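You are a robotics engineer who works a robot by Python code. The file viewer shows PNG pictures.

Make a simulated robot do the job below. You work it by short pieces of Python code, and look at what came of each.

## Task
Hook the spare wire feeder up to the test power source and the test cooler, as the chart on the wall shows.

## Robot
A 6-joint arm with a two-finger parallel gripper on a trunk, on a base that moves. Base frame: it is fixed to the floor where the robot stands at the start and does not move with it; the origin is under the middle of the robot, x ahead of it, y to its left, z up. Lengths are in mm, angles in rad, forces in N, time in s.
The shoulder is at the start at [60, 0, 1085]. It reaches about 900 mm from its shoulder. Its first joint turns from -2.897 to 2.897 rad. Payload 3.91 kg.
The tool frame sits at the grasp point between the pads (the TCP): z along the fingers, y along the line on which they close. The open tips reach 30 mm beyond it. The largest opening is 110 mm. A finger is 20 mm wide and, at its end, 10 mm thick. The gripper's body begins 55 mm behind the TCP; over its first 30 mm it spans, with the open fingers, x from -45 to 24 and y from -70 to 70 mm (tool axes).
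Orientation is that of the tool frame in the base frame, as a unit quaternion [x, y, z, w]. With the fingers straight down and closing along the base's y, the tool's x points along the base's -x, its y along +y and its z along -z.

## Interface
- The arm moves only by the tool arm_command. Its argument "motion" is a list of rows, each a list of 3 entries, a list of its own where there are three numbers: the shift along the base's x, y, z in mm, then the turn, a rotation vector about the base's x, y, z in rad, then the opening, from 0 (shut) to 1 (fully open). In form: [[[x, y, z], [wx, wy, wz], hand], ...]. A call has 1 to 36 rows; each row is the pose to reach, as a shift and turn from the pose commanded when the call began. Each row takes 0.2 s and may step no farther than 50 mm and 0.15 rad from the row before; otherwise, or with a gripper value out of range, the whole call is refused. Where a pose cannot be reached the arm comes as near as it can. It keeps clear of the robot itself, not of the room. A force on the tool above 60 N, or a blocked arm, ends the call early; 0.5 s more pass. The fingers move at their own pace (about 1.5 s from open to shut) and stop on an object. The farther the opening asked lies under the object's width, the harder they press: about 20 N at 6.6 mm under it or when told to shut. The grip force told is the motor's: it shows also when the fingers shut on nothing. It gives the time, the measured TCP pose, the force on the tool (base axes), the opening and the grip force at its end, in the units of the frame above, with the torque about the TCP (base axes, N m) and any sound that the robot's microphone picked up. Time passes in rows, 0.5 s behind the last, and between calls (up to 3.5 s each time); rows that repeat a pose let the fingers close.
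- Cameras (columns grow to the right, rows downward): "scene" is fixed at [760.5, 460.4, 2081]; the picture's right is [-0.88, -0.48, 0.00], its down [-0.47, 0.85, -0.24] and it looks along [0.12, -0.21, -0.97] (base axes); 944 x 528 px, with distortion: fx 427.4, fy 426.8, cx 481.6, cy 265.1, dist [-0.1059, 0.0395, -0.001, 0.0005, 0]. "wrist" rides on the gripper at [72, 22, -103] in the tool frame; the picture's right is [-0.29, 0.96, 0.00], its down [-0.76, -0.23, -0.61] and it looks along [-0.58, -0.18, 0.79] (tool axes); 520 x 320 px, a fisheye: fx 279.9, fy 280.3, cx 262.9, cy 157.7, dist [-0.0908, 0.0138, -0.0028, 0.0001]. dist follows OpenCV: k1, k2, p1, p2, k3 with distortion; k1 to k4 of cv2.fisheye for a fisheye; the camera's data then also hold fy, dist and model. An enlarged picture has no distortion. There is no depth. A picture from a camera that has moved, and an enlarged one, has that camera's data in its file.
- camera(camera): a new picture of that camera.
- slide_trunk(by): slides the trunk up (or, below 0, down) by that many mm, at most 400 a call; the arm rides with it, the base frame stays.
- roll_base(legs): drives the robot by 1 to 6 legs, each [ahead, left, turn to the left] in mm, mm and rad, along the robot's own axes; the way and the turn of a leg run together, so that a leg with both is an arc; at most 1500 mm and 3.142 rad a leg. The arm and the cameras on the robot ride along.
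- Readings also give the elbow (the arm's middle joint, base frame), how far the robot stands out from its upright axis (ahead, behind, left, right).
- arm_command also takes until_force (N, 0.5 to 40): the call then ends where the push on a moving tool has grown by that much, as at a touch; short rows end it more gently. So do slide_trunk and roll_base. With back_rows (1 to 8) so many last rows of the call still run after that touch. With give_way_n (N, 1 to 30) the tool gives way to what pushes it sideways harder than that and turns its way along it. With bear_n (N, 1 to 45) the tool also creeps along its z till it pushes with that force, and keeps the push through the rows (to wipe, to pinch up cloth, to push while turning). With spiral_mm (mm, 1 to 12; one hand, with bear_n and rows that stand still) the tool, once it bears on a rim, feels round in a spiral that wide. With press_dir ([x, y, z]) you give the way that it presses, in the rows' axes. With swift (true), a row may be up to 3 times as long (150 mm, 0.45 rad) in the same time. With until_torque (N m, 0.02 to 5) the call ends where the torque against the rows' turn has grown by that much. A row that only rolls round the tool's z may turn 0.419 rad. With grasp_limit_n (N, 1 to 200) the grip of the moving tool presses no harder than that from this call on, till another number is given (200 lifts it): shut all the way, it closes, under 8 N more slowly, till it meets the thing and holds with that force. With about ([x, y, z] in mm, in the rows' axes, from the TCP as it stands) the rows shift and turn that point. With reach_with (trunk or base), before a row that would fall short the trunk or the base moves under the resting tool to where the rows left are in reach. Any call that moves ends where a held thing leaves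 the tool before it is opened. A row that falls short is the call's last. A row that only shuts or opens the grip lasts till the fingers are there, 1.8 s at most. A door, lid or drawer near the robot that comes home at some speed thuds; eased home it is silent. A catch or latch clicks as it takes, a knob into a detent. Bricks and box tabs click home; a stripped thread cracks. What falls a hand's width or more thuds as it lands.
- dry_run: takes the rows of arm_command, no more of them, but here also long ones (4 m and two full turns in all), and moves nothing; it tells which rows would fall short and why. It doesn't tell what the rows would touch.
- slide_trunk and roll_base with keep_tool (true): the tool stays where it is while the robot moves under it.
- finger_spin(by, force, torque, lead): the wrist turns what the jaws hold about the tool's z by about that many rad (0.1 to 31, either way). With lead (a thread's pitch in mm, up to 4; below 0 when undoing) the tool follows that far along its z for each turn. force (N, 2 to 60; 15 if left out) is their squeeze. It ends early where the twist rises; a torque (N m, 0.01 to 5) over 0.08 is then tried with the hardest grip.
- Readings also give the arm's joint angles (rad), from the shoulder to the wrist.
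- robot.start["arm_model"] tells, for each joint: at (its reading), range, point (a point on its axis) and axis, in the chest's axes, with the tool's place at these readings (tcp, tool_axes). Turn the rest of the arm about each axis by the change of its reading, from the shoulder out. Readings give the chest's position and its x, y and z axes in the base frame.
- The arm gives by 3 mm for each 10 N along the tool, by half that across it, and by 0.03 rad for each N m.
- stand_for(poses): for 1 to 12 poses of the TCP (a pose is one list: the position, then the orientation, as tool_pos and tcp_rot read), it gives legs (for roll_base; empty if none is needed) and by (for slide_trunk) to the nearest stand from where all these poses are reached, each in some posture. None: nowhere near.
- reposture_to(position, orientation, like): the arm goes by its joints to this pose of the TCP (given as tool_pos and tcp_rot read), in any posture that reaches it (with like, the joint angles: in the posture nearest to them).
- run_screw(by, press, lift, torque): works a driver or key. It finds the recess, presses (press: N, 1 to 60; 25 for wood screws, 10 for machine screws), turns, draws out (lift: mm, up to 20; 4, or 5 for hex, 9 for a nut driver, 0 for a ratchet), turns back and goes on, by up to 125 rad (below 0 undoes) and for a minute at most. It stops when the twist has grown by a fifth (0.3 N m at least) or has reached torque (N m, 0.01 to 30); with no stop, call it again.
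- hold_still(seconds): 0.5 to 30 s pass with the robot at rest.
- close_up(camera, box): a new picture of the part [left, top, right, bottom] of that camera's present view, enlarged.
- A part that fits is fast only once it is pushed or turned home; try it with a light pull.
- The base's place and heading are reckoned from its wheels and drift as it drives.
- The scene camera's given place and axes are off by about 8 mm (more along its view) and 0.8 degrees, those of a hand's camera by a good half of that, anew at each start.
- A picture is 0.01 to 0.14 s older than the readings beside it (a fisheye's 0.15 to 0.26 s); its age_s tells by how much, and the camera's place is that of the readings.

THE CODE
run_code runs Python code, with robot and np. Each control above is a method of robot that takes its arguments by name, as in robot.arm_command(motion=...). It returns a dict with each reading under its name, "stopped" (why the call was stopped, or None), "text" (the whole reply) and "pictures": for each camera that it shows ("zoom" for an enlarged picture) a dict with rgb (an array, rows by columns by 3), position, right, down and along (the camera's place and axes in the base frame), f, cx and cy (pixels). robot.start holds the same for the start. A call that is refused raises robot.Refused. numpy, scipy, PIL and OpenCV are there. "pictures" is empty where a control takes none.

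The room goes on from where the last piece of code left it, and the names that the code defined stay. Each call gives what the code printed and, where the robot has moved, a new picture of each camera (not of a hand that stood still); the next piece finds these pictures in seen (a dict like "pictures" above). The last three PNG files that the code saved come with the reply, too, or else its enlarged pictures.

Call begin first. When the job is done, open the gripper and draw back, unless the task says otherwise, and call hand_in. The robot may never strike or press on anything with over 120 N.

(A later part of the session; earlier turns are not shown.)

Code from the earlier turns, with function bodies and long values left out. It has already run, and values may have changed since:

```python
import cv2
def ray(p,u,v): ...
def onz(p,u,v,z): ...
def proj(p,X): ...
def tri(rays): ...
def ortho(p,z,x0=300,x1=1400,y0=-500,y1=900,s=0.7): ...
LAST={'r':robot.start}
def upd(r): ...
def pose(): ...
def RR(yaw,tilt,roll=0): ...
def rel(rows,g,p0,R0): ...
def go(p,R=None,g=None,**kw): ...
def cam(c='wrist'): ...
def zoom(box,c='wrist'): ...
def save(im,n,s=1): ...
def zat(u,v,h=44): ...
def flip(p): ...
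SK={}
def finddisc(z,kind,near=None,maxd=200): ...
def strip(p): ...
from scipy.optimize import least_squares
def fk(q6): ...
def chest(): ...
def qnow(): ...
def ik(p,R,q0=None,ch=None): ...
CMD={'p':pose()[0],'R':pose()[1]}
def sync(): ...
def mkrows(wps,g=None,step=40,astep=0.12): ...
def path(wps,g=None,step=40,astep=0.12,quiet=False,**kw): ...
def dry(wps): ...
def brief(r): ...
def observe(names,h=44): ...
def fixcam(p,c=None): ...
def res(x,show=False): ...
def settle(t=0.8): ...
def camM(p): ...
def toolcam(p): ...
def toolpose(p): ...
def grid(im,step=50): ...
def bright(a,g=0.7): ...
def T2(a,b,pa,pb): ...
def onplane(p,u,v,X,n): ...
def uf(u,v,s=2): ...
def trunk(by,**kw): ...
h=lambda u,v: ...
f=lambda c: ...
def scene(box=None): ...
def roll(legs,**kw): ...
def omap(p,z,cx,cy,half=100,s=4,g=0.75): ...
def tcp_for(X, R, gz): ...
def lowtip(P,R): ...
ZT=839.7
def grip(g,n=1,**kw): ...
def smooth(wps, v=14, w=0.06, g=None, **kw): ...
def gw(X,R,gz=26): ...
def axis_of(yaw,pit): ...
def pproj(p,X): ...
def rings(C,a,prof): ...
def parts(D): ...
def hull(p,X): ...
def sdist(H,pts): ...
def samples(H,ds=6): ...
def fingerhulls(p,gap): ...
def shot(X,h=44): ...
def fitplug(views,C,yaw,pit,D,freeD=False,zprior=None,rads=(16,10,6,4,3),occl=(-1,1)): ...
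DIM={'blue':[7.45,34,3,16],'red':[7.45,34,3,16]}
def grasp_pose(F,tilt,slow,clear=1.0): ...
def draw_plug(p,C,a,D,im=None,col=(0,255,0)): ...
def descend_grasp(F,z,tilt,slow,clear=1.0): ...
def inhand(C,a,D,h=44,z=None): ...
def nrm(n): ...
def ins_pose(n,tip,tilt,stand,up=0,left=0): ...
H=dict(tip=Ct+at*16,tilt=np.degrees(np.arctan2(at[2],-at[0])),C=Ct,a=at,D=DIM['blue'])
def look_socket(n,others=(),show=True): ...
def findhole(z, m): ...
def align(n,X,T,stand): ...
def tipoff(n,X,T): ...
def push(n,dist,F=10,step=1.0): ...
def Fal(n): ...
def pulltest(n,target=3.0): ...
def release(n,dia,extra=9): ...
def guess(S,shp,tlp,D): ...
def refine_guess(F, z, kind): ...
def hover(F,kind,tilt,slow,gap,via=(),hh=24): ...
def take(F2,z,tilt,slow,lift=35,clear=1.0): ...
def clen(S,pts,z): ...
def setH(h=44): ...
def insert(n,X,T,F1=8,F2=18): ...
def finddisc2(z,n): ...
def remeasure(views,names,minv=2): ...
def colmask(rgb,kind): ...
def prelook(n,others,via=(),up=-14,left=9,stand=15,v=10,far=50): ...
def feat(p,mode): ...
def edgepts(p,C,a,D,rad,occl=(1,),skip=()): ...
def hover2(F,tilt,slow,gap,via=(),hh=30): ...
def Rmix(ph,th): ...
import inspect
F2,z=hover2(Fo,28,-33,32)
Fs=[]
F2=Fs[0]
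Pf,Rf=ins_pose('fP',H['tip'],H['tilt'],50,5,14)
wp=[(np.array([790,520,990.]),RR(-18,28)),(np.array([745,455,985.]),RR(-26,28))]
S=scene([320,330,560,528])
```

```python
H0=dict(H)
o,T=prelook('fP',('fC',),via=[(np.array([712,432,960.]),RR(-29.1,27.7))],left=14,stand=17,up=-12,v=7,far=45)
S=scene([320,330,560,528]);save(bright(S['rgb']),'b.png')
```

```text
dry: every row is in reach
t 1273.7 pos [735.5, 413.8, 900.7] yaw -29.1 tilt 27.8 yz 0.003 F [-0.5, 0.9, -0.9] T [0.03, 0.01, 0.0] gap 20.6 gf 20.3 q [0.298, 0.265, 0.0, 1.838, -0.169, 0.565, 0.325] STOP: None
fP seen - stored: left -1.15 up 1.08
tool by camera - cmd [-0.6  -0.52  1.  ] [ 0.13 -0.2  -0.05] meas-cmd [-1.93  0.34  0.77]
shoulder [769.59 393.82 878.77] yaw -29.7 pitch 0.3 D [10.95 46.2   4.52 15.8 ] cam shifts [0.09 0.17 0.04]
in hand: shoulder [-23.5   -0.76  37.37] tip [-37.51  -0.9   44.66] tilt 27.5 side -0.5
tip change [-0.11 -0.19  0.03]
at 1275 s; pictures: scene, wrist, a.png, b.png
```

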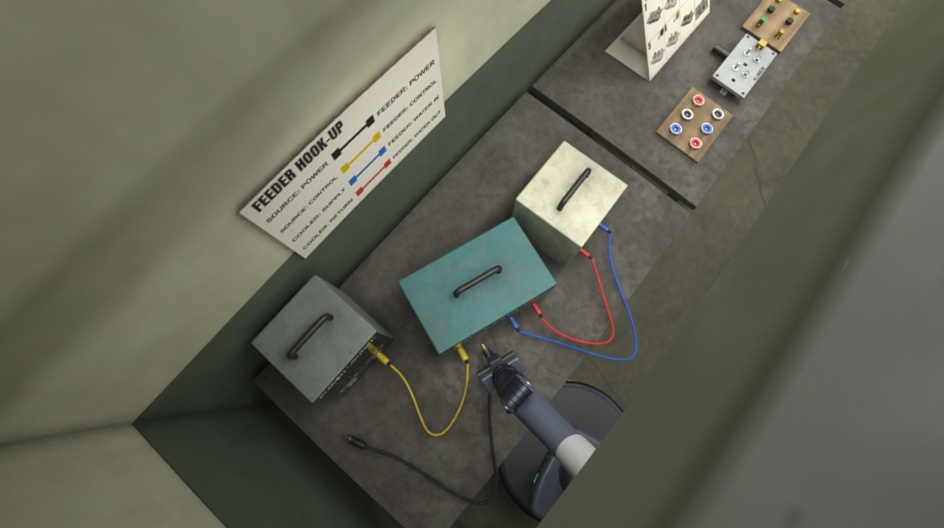

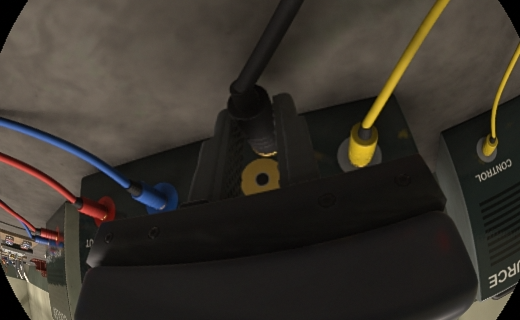

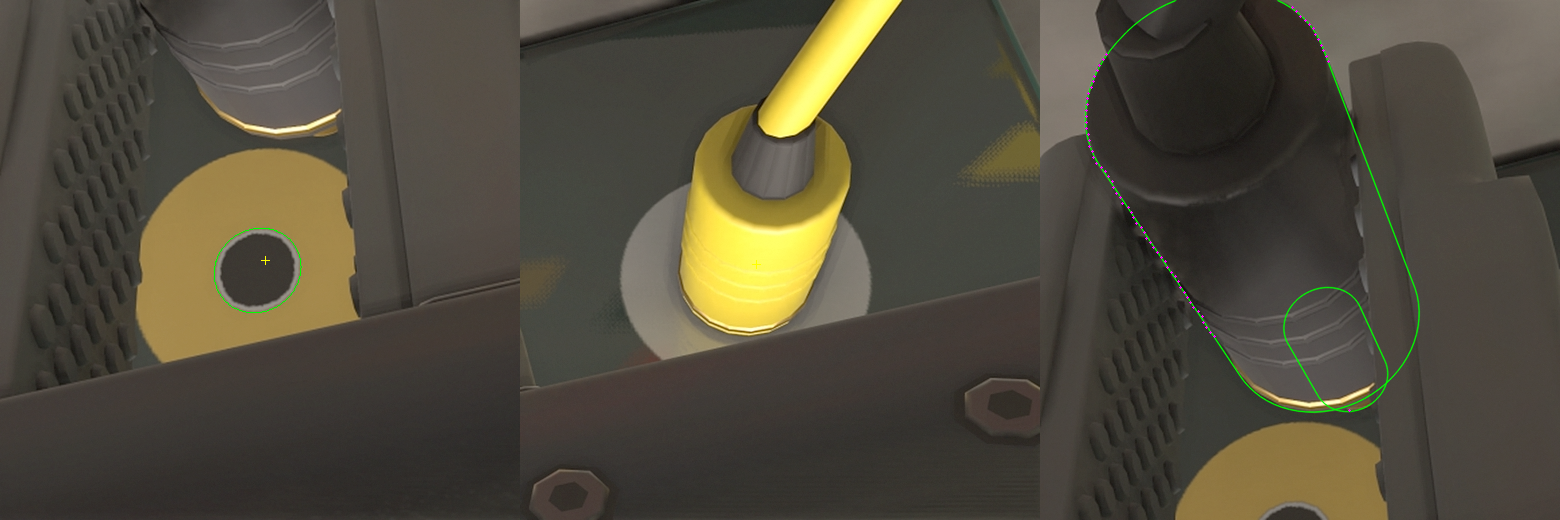

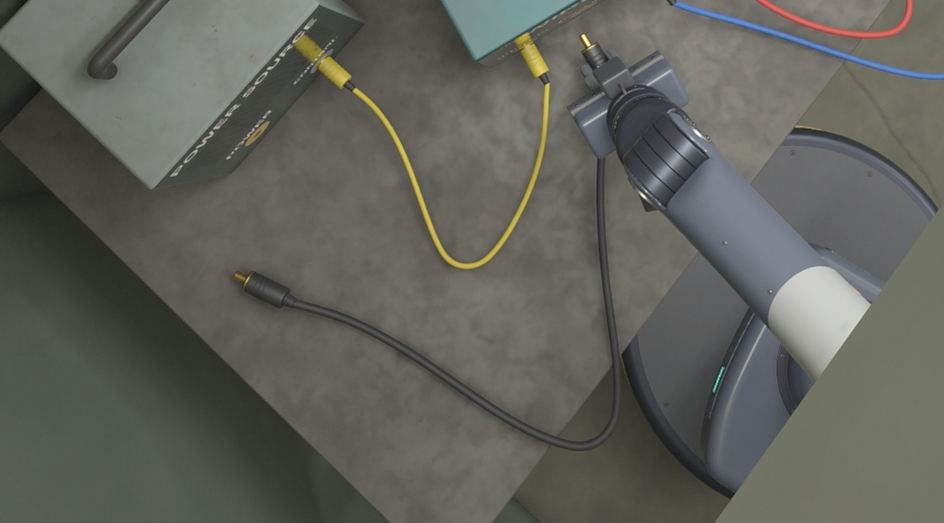

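```python
ok,d=insert('fP',o['fP'],T);print(ok,d)
```

```text
t 1283.0 pos [756.6, 385.2, 911.5] yaw -29.4 tilt 27.0 yz -0.006 F [-1.5, 0.3, -1.4] T [0.0, 0.08, -0.03] gap 20.6 gf 20.6 q [0.349, 0.323, 0.0, 1.717, -0.126, 0.642, 0.239] STOP: stopped in row 27: the force on the tool changed by as much as was asked; the commanded pose now lies on the row's line, as far along as the tool got
   >> stopped in row 27: the force on the tool changed by as much as was asked; the commanded pose now lies on the row's line, as far along as the tool got
went 16.6 of 20.8; force along -1.5 left -0.5 up -1.4
tip depth, left, up [15.08  0.2  -1.51]
t 1285.8 pos [758.3, 383.2, 912.7] yaw -29.1 tilt 26.7 yz -0.006 F [-12.3, 5.5, -1.6] T [0.11, 0.28, -0.12] gap 20.6 gf 20.1 q [0.353, 0.328, 0.0, 1.71, -0.119, 0.646, 0.227] STOP: None
went 2.6 of 5.7; force along -13.4 left -1.2 up -1.6
tip depth, left, up [14.43 -0.57 -1.37]
False [14.43 -0.57 -1.37]
at 1286 s; pictures: scene, wrist, a.png
```

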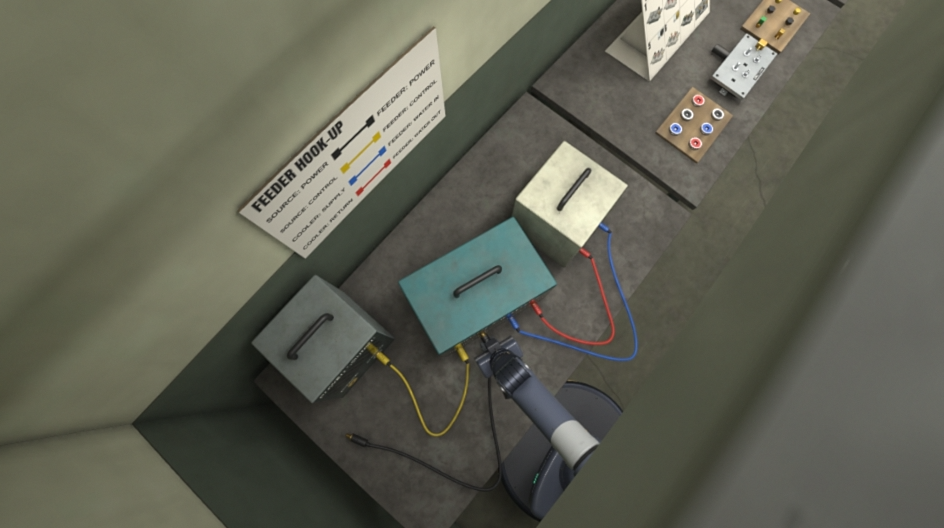

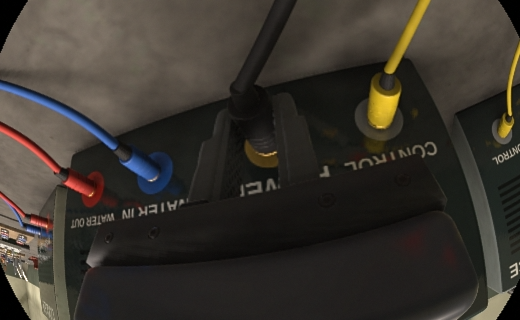

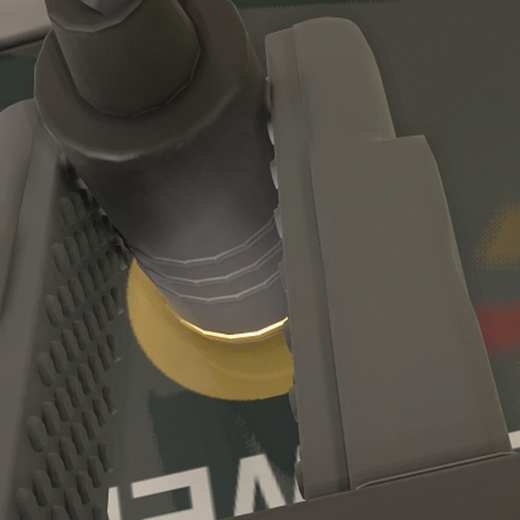

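```python
r=push('fP',3,9,0.4);print(r['text'])
settle(0.6);z=shot(SK['fP'],50);print(tipoff('fP',o['fP'],z['tool']),Fal('fP'));save(bright(z['rgb']),'a.png')
```

```text
t 1288.4 pos [761.5, 382.7, 910.8] yaw -29.1 tilt 26.7 yz -0.006 F [-12.1, 5.3, -1.8] T [0.12, 0.25, -0.15] gap 20.6 gf 20.2 q [0.354, 0.337, 0.0, 1.7, -0.115, 0.648, 0.223] STOP: None
   >> heard: snap
went 2.9 of 3.0; force along -13.2 left -1.3 up -1.8
clock: 1288.4
tool_pos: [761.5, 382.7, 910.8]
tcp_rot: [0.244, 0.942, -0.061, 0.223]
contact_force: [-12.1, 5.3, -1.8]
torque: [0.12, 0.25, -0.15]
finger_gap: 20.6
grasp_force: 20.2
joint angles: [0.354, 0.337, 0.0, 1.7, -0.115, 0.648, 0.223]
elbow: [412.1, 527.6, 1273.3]
joints allow a turn about the tool's z of: [2.793, -3.142]
trunk travel left (down, up): [-359.0, 231.0]
robot x, y, heading: [268.6, 561.2, -0.005]
stands out: [524.0, 296.0, 296.0, 296.0]
chest position: [267.2, 561.9, 918.6]
chest axes: [[1.0, -0.0077, 0.0003], [0.0077, 1.0, -0.0005], [-0.0003, 0.0005, 1.0]]
heard: snap
[19.79 -0.74 -1.44] [-12.38  -1.35  -1.69]
at 1290 s; pictures: scene, wrist, a.png
```

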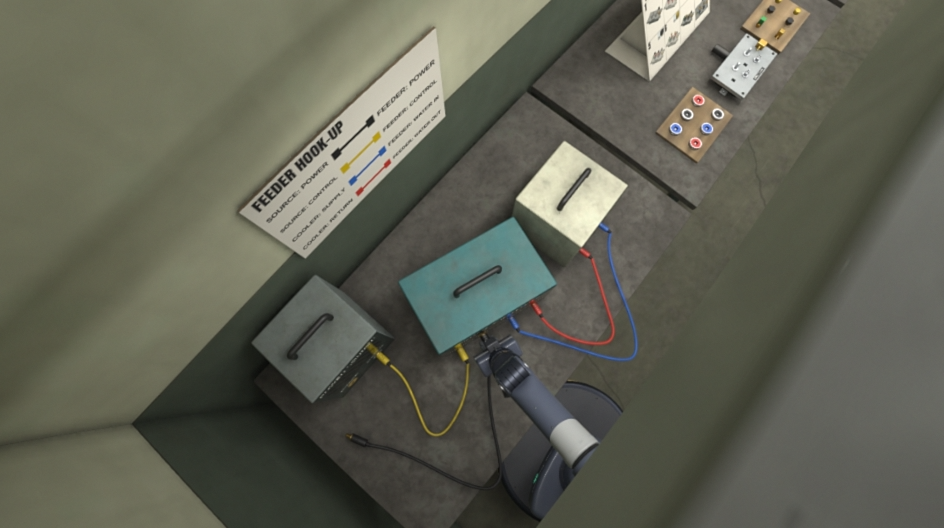

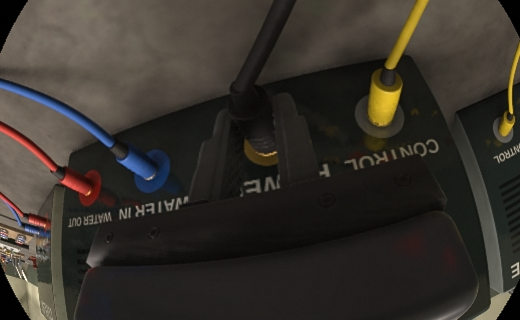

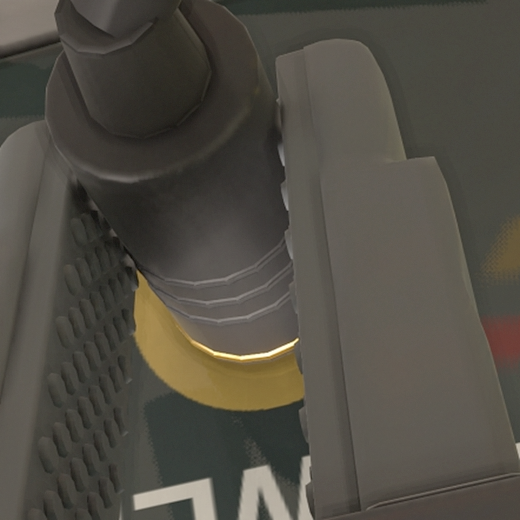

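```python
pulltest('fP')
settle(0.5);z=shot(SK['fP'],50);save(bright(z['rgb']),'a.png');print(Fal('fP'))
```

```text
pull (force, place) [(-12.6, -34.3), (-5.2, -34.4), (0.8, -34.4), (1.1, -34.4), (0.8, -34.4), (3.9, -34.5)] [ 3.9  -1.75 -4.74]
[ 0.59 -2.35 -4.42]
at 1297 s; pictures: scene, wrist, a.png
```

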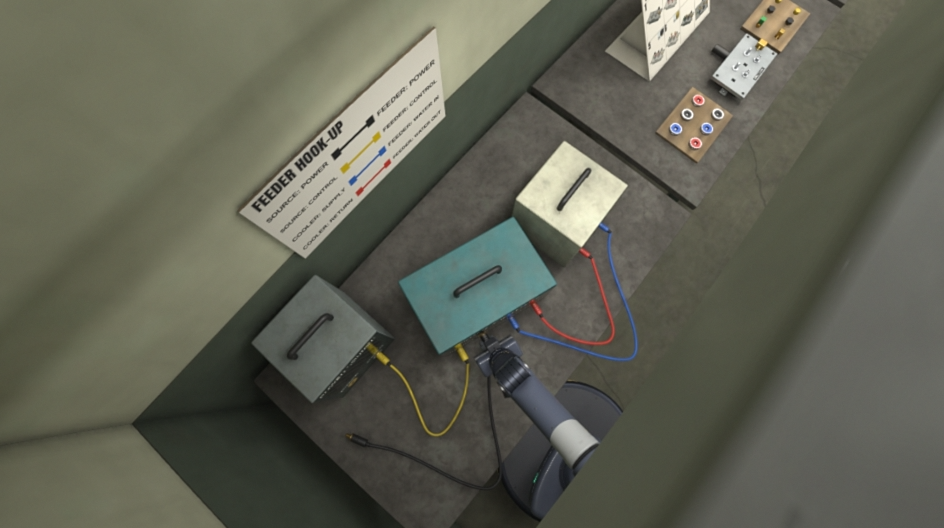

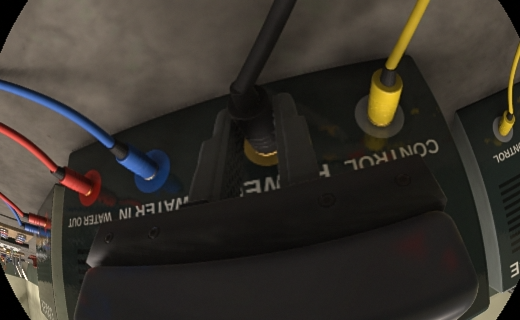

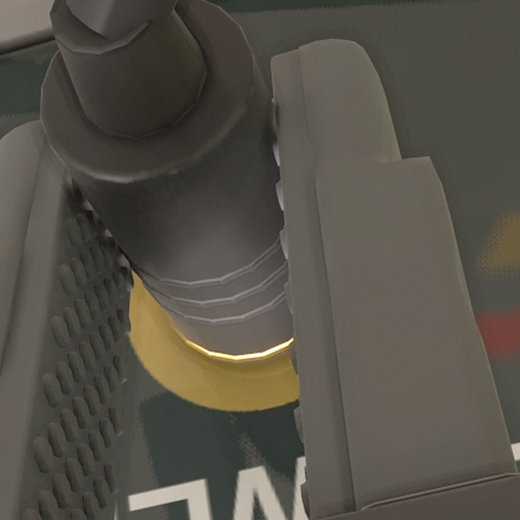

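```python
release('fP',22)
go(CMD['p']+[0,0,50],step=15);settle()
S=scene([320,400,420,456]);save(grid(bright(S['rgb'])) if False else bright(S['rgb']),'a.png')
S2=scene([320,310,560,528]);save(bright(S2['rgb']),'b.png')
```

```text
t 1299.1 pos [762.1, 381.8, 911.0] yaw -29.3 tilt 27.2 yz -0.005 F [0.0, 0.1, 0.2] T [0.01, -0.02, 0.0] gap 31.0 gf 0.0 q [0.351, 0.333, 0.0, 1.707, -0.126, 0.637, 0.236] STOP: None
   >> mean force: [-0.8, -0.18, -0.39]
t 1303.2 pos [734.6, 397.3, 1032.6] yaw -29.4 tilt 27.4 yz 0.002 F [0.9, 0.4, 0.4] T [0.01, 0.02, -0.02] gap 31.0 gf 0.0 q [0.342, 0.124, 0.0, 1.566, -0.089, 0.981, 0.194] STOP: None
at 1304 s; pictures: scene, wrist, a.png, b.png
```

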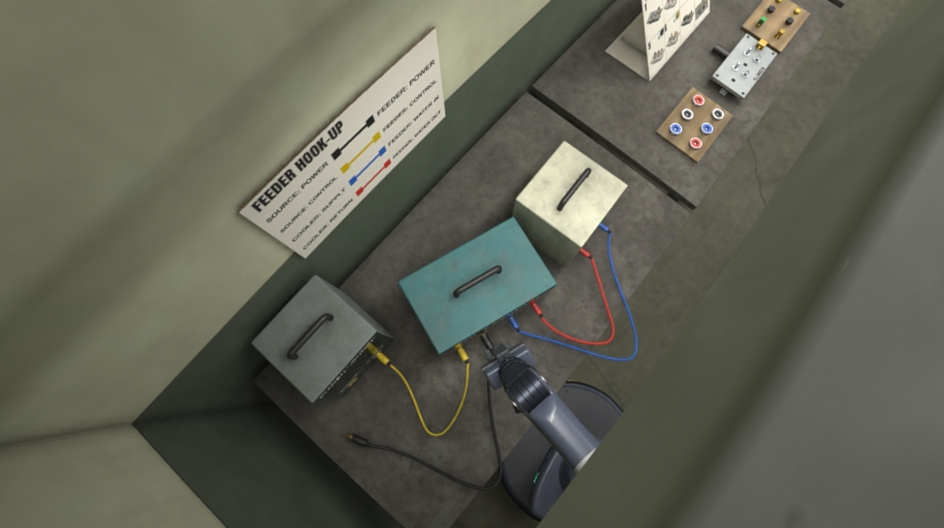

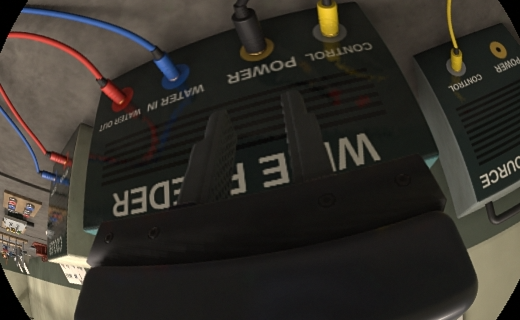

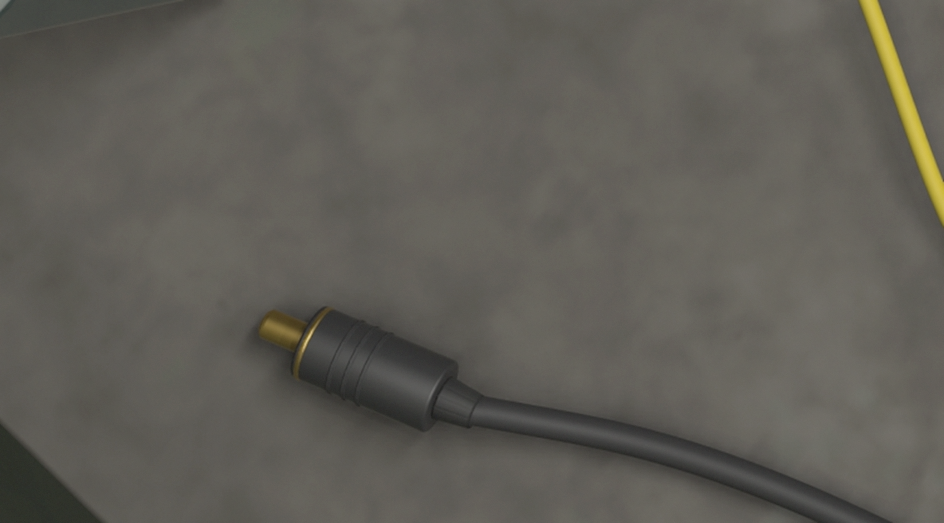

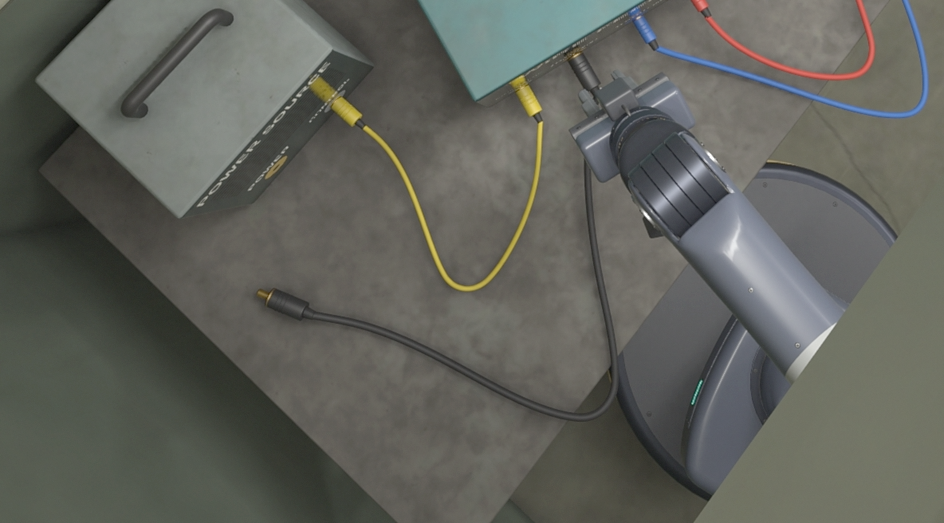

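```python
Fo=guess(S,(309,343),(446,397),DIM['black']);print(Fo)
Fo['C']=Fo['C']+np.array([5,-1,0])
F2,z=hover2(Fo,28,-33,34,via=[(np.array([830,620,1030.]),RR(-10,28))])
save(F2['im'],'a.png');print(qnow())
```

```text
{'C': array([960.95, 789.4 , 850.65]), 'yaw': 10.157048897571858, 'pit': 0.0, 'a': array([0.98, 0.18, 0.  ]), 'D': array([10.95, 46.2 ,  4.52, 15.8 ])}
dry: every row is in reach
shoulder [963.68 785.6  851.09] yaw 9.5 pitch -2.5 D [10.95 46.2   4.52 15.8 ] cam shifts [ 0.12  0.45 -0.2 ]
[-0.39  0.76  1.09 -0.13  0.8   0.26]
at 1311 s; pictures: scene, wrist, a.png
```

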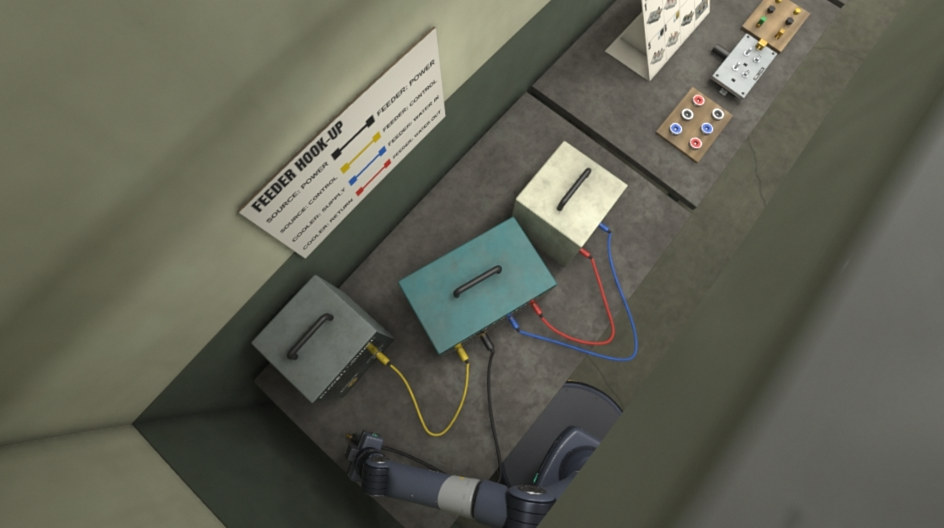

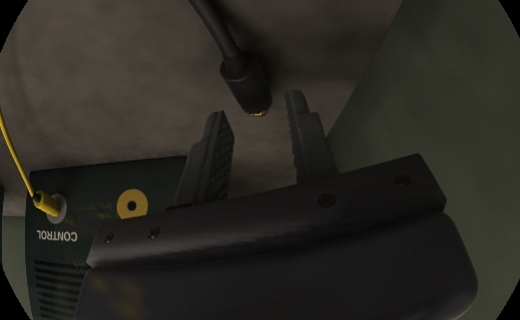

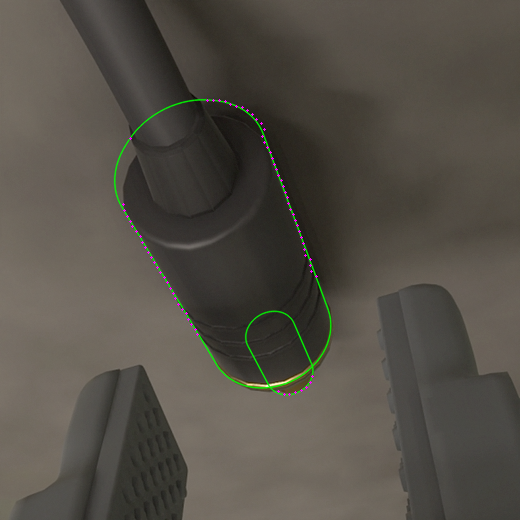

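```python
ims=[];Fs=[]
for s,pt in ((1.0,0),(1.5,-1.5),(1.5,1.5)):
    C0=F2['C']+axis_of(F2['yaw'],0)*s;C0[2]=ZT+11.3
    Fx=fitplug([z],C0,F2['yaw'],pt,DIM['black'],zprior=C0[2],rads=(6,4,3));ims.append(Fx['im']);Fs.append(Fx)
save(np.hstack(ims),'a.png')
```

```text
shoulder [963.37 785.68 851.36] yaw 9.6 pitch -2.5 D [10.95 46.2   4.52 15.8 ] cam shifts [ 0.09  0.46 -0.14]
shoulder [963.43 785.66 851.36] yaw 9.6 pitch -2.5 D [10.95 46.2   4.52 15.8 ] cam shifts [ 0.09  0.46 -0.14]
shoulder [963.4  785.8  851.34] yaw 9.6 pitch -2.4 D [10.95 46.2   4.52 15.8 ] cam shifts [ 0.09  0.6  -0.12]
at 1311 s; pictures: a.png
```

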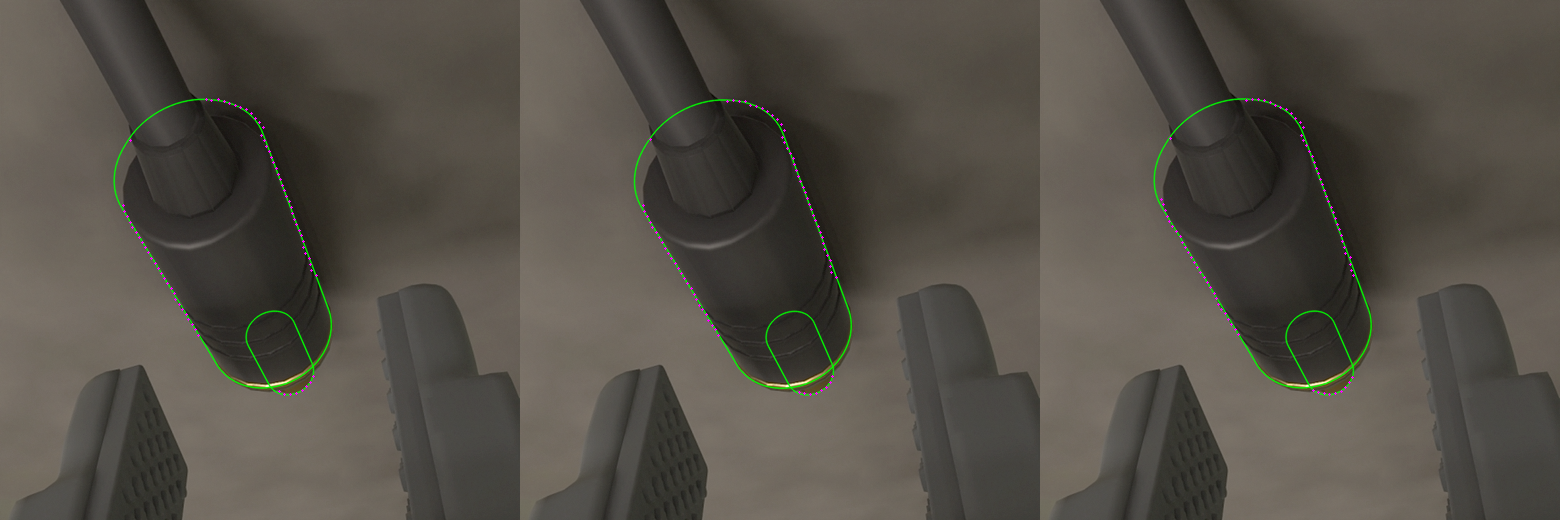

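```python
def enh(rgb,lo=None,hi=None,s=2):
    g=rgb.astype(float);lo=np.percentile(g,0.2) if lo is None else lo;hi=np.percentile(g,85) if hi is None else hi
    g=np.clip((g-lo)/(hi-lo),0,1)**0.6*255
    return cv2.resize(g.astype(np.uint8),None,fx=s,fy=s,interpolation=cv2.INTER_CUBIC)
save(enh(z['rgb']),'a.png')
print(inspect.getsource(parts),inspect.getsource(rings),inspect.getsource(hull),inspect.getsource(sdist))
```

```text
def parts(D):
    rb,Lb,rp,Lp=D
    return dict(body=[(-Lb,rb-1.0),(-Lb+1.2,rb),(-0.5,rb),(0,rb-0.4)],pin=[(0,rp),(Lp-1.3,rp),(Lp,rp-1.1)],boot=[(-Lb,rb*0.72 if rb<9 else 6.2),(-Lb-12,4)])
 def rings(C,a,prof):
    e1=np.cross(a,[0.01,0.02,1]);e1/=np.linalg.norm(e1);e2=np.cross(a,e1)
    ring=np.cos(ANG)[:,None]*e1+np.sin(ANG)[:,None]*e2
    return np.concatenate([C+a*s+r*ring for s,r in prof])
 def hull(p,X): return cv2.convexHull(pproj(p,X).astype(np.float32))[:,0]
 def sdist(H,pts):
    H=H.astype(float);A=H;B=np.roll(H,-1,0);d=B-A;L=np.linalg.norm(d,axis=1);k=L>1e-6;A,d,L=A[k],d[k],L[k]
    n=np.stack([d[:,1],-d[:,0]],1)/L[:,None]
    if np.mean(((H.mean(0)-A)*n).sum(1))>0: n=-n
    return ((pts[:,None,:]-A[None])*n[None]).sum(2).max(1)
at 1311 s; pictures: a.png
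```

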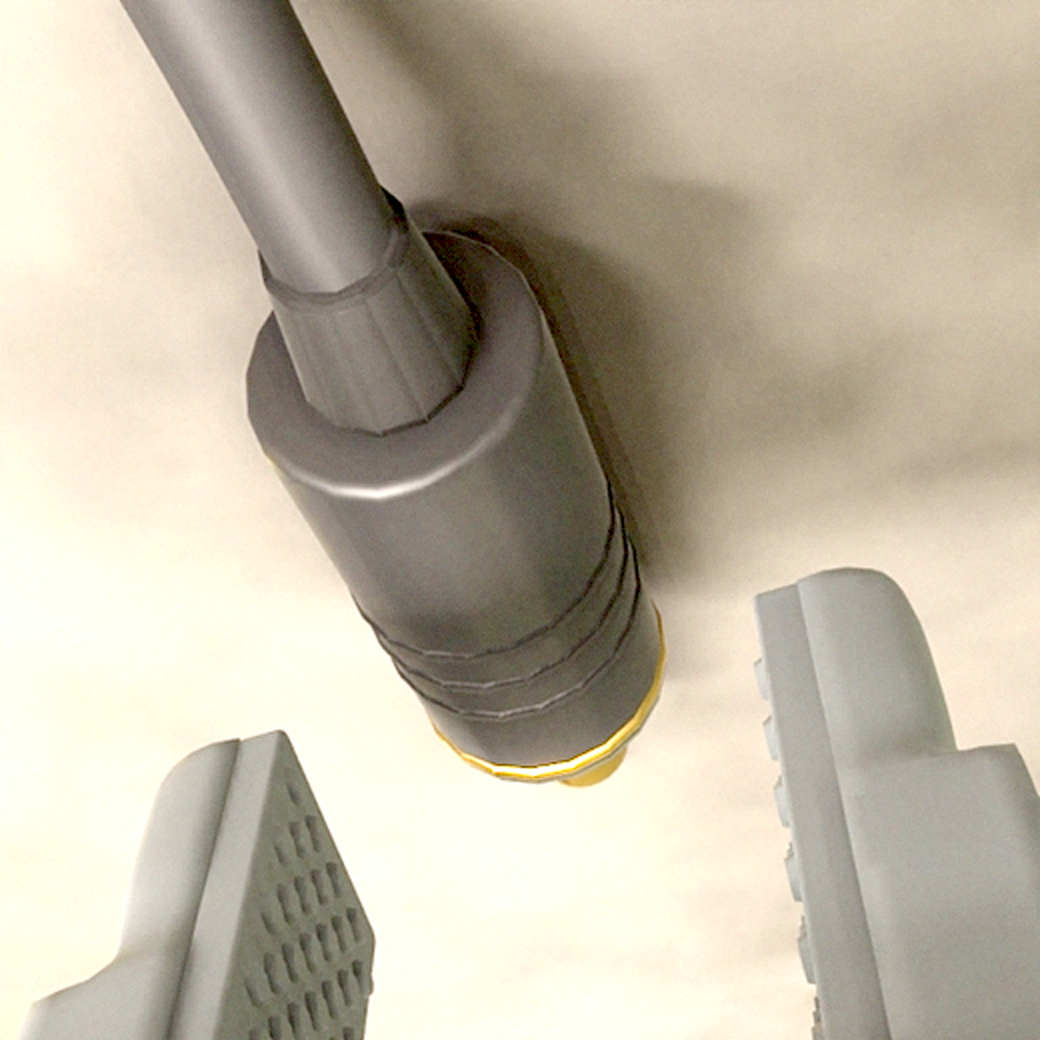

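```python
def manfit(z,body,pin,C,yaw,pit,D,zp=None,s=2,zs=0.4):
    body=(np.array(body,float)+0.5)/s-0.5;pin=(np.array(pin,float)+0.5)/s-0.5;pr=parts(D)
    def f(x):
        a=axis_of(x[3],x[4]);o=[sdist(hull(z,rings(x[:3],a,pr['body'])),body)]
        if len(pin): o.append(sdist(hull(z,rings(x[:3],a,pr['pin'])),pin))
        if zp is not None: o.append([(x[2]-zp)/zs])
        return np.concatenate(o)
    x0=np.r_[C,yaw,pit].astype(float);r=least_squares(lambda y:f(y+x0-100),np.full(5,100.),diff_step=2e-4);x=r.x+x0-100
    print('shoulder',x[:3],'yaw %.1f pitch %.1f rms %.2f'%(x[3],x[4],np.sqrt(np.mean(r.fun**2))))
    F=dict(C=x[:3],yaw=x[3],pit=x[4],D=np.array(D,float),a=axis_of(x[3],x[4]));F['im']=draw_plug(z,F['C'],F['a'],D);return F
bp=[(247,372),(250,420),(272,314),(452,231),(490,246),(527,280),(560,360),(600,460),(300,508),(340,575),(435,730),(495,777),(540,783),(600,762),(645,725),(665,650)];pp=[(580,787),(610,779),(627,752)]
Fa=manfit(z,bp,pp,F2['C'],F2['yaw'],0,DIM['black'])
Fb=manfit(z,bp,pp,F2['C'],F2['yaw'],0,DIM['black'],zp=851.1,zs=0.1)
save(np.hstack([Fa['im'],Fb['im']]),'a.png')
```

```text
shoulder [965.87 785.58 850.41] yaw 9.3 pitch -4.7 rms 0.59
shoulder [964.95 785.57 851.05] yaw 9.2 pitch -5.2 rms 0.72
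at 1311 s; pictures: a.png
```

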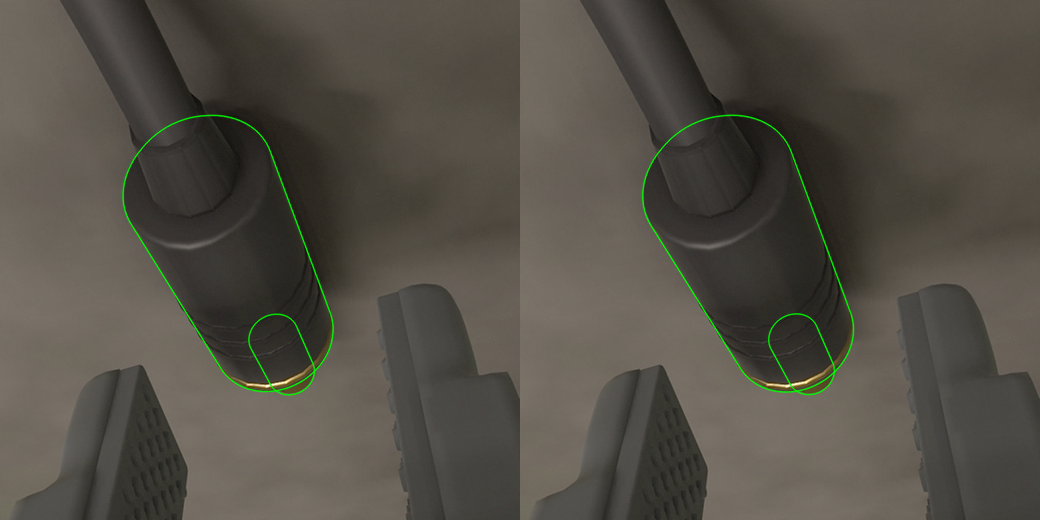

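```python
F2=Fb
r=descend_grasp(F2,z,23,-33,4.0)
settle(0.6);zz=shot(F2['C']-F2['a']*18,54)
e=enh(zz['rgb']);save(e,'a.png');save(draw_plug(zz,F2['C'],F2['a'],F2['D']),'b.png')
P,R=zz['tool'];print(R.T@(F2['C']-P),R.T@F2['a'])
```

```text
t 1314.6 pos [931.3, 779.7, 875.5] yaw 9.2 tilt 22.8 yz 0.000 F [0.7, -0.1, 0.0] T [0.0, 0.02, -0.03] gap 33.9 gf 0.1 q [-0.377, 0.829, 0.0, 1.019, -0.101, 0.902, 0.257] STOP: None
[-20.42   0.77  36.01] [-0.88 -0.    0.47]
at 1315 s; pictures: scene, wrist, a.png, b.png
```

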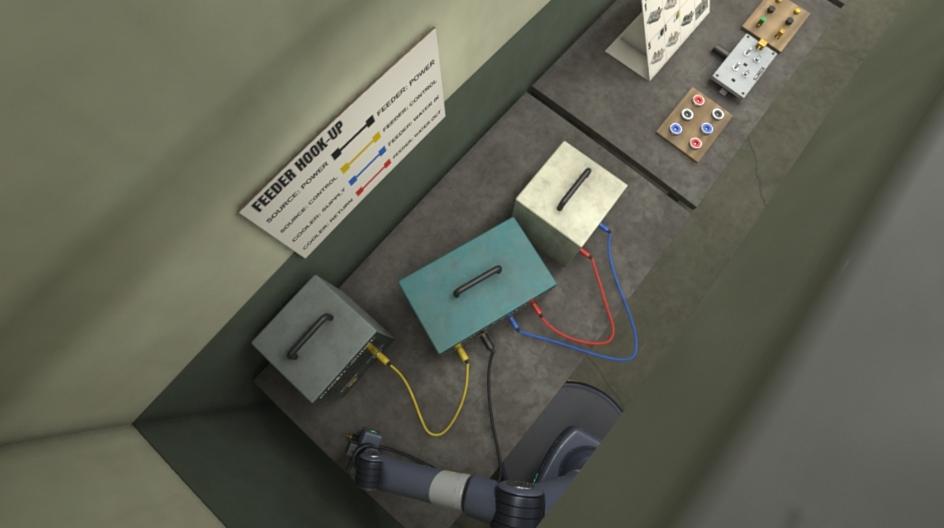

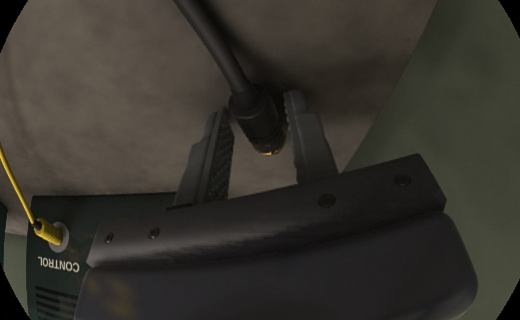

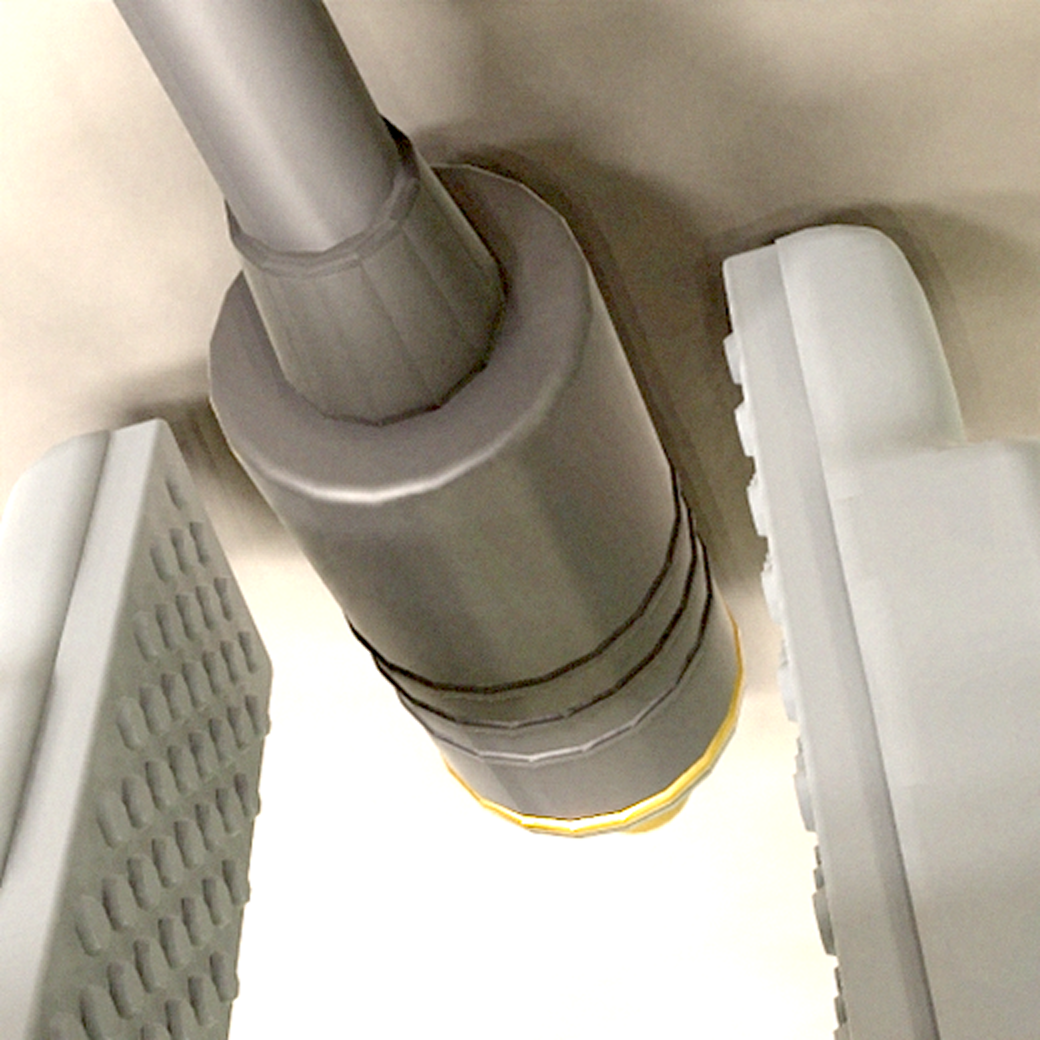

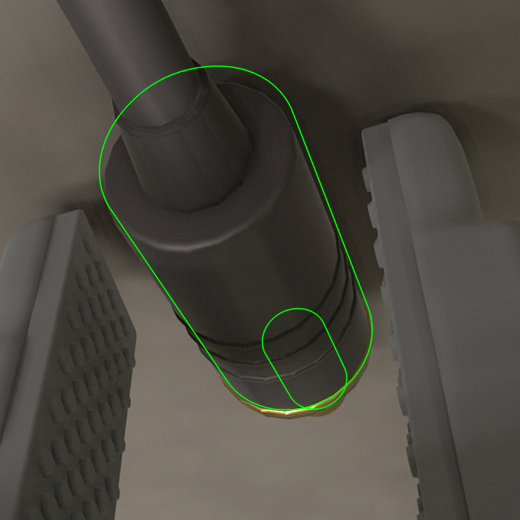

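```python
bp=[(210,350),(211,405),(240,275),(465,165),(520,181),(565,222),(610,325),(655,425),(280,518),(330,590),(445,760),(520,828),(578,838),(700,782),(737,722),(744,668)];pp=[(640,833),(668,822),(686,800)]
F3=manfit(zz,bp,pp,F2['C'],F2['yaw'],-5,DIM['black'])
P,R=zz['tool'];Ct0=R.T@(F3['C']-P);at0=R.T@F3['a'];print('before closing',Ct0,'tip',Ct0+at0*15.8,'tilt %.1f'%np.degrees(np.arctan2(at0[2],-at0[0])),at0)
grip(0,3)
go(CMD['p']+[0,0,35],step=8,quiet=True);settle()
P,R=pose();zh=shot(P+R@(Ct0-at0*18),56);P,R=zh['tool']
Ct=Ct0.copy();Ct[1]=-0.5;at=at0*[1,0,1]
save(F3['im'],'a.png');save(enh(zh['rgb']),'b.png');save(draw_plug(zh,P+R@Ct,R@at,DIM['black']),'c.png');print(LAST['r']['finger_gap'])
```

```text
shoulder [968.03 785.54 850.65] yaw 9.3 pitch -4.9 rms 0.70
before closing [-23.06   0.25  37.55] tip [-37.03   0.28  44.94] tilt 27.9 [-0.88  0.    0.47]
t 1316.4 pos [932.6, 780.4, 874.4] yaw 9.2 tilt 22.9 yz -0.000 F [0.4, -0.2, -0.2] T [0.0, -0.03, -0.03] gap 20.9 gf 19.7 q [-0.379, 0.831, 0.0, 1.019, -0.101, 0.902, 0.258] STOP: None
   >> mean force: [-0.1, 0.08, -0.1]
20.9
at 1319 s; pictures: scene, wrist, a.png, b.png, c.png
```

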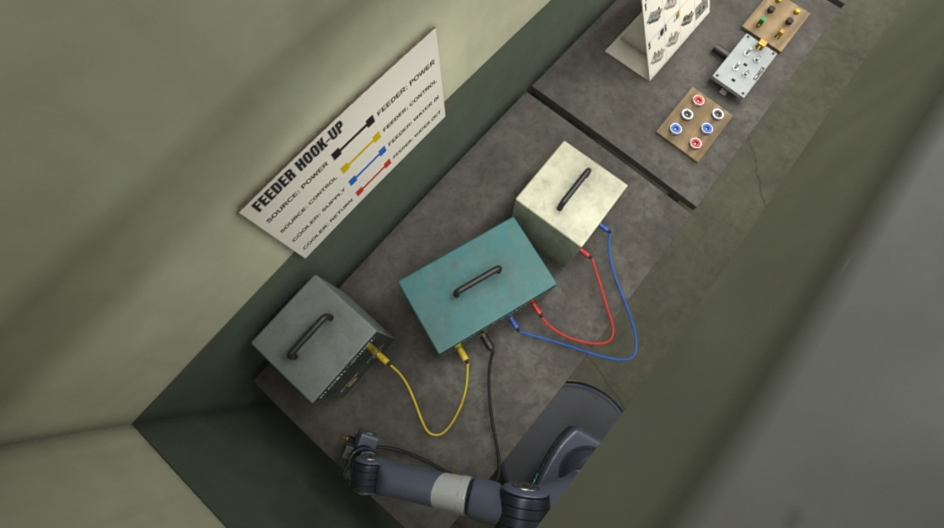

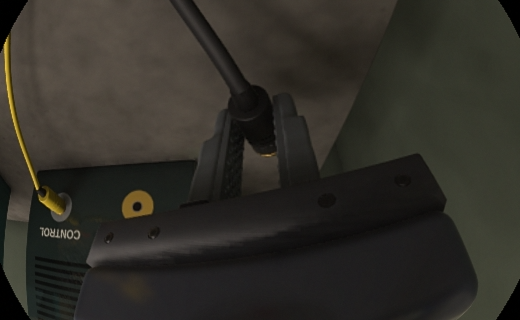

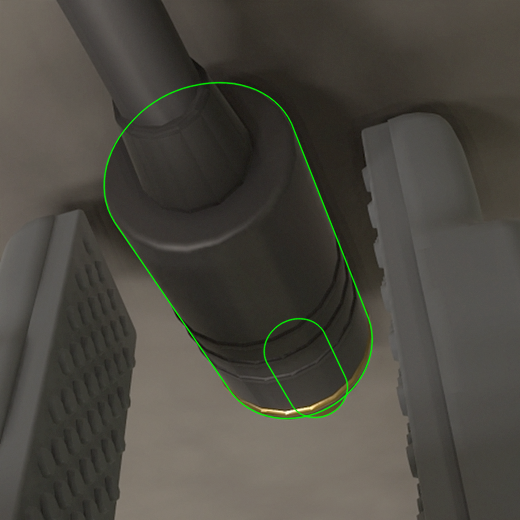

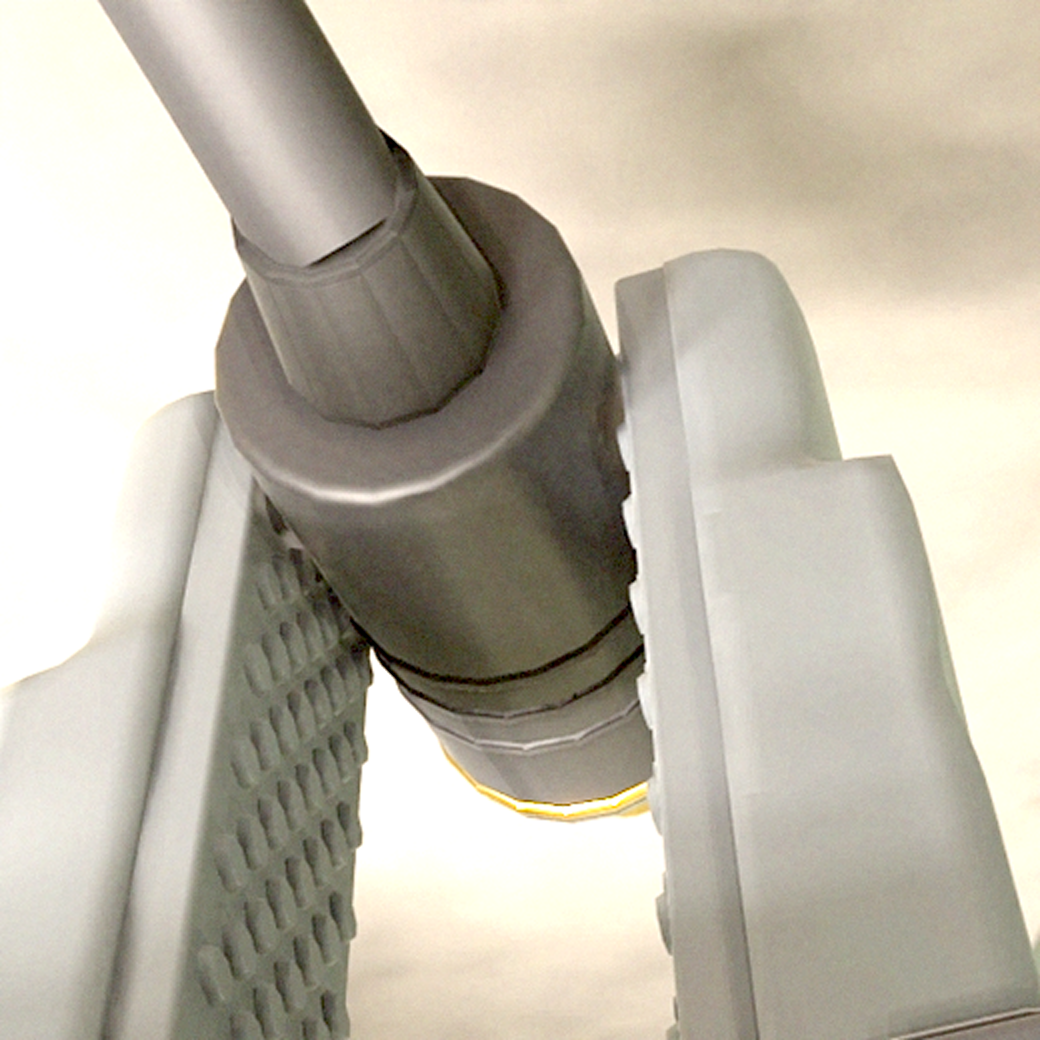

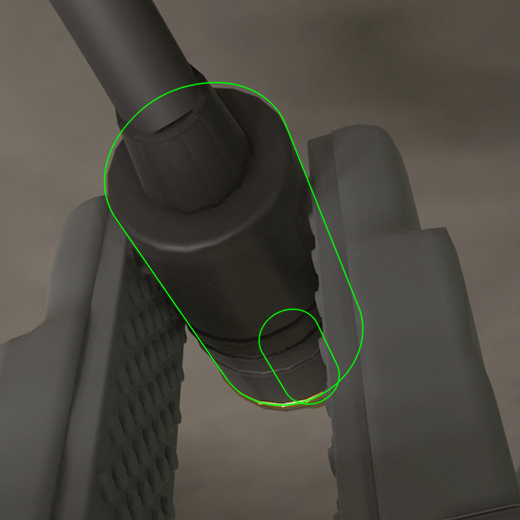

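```python
bp=[(218,350),(220,405),(243,280),(465,177),(518,197),(560,238),(600,335),(250,465),(350,615),(445,752),(520,814),(570,821)];pp=[(628,816)]
P,R=zh['tool'];aw=R@at
F4=manfit(zh,bp,pp,P+R@Ct,np.degrees(np.arctan2(aw[1],aw[0])),np.degrees(np.arcsin(aw[2])),DIM['black'])
C4=R.T@(F4['C']-P);a4=R.T@F4['a'];print(C4,a4,np.degrees(np.arctan2(a4[2],-a4[0])),C4+a4*15.8)
Cm=(C4+Ct)/2;am=(a4+at);am/=np.linalg.norm(am)
H.clear();H.update(C=Cm,a=am,D=np.array(DIM['black']),tip=Cm+am*15.8,tilt=np.degrees(np.arctan2(am[2],-am[0])));print(H)
print(ins_pose('sP',H['tip'],H['tilt'],45,5,14)[0])
o,T=prelook('sP',(),via=[(np.array([925,750,935.]),RR(3,26))],left=14,stand=17,up=-12,v=7,far=45)
S=scene([320,330,560,528]);save(bright(S['rgb']),'b.png')
```

```text
shoulder [968.38 784.51 884.93] yaw 9.0 pitch -4.4 rms 0.75
[-24.5   -0.89  38.31] [-0.89 -0.    0.46] 27.107137589539153 [-38.57  -0.95  45.51]
{'C': array([-23.78,  -0.7 ,  37.93]), 'a': array([-0.89, -0.  ,  0.46]), 'D': array([10.95, 46.2 ,  4.52, 15.8 ]), 'tip': array([-37.8 ,  -0.73,  45.23]), 'tilt': np.float64(27.486003388684423)}
[934.56 687.25 917.23]
dry: every row is in reach
t 1324.4 pos [962.7, 683.3, 901.8] yaw -9.6 tilt 27.8 yz 0.000 F [0.0, -0.4, 0.4] T [0.0, 0.02, 0.0] gap 20.9 gf 19.6 q [-0.253, 0.796, 0.0, 1.023, -0.241, 0.885, 0.522] STOP: None
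sP seen - stored: left -1.43 up 1.79
tool by camera - cmd [ 1.92 -0.08  1.55] [ 0.03 -0.32  0.34] meas-cmd [0.46 0.96 1.57]
shoulder [1002.37  676.11  881.41] yaw -8.8 pitch 2.8 D [10.95 46.2   4.52 15.8 ] cam shifts [0.08 0.28 0.02]
in hand: shoulder [-24.83   0.17  36.12] tip [-39.15   0.37  42.8 ] tilt 25.0 side 0.7
tip change [-1.36  1.1  -2.43]
at 1325 s; pictures: scene, wrist, a.png, b.png
```

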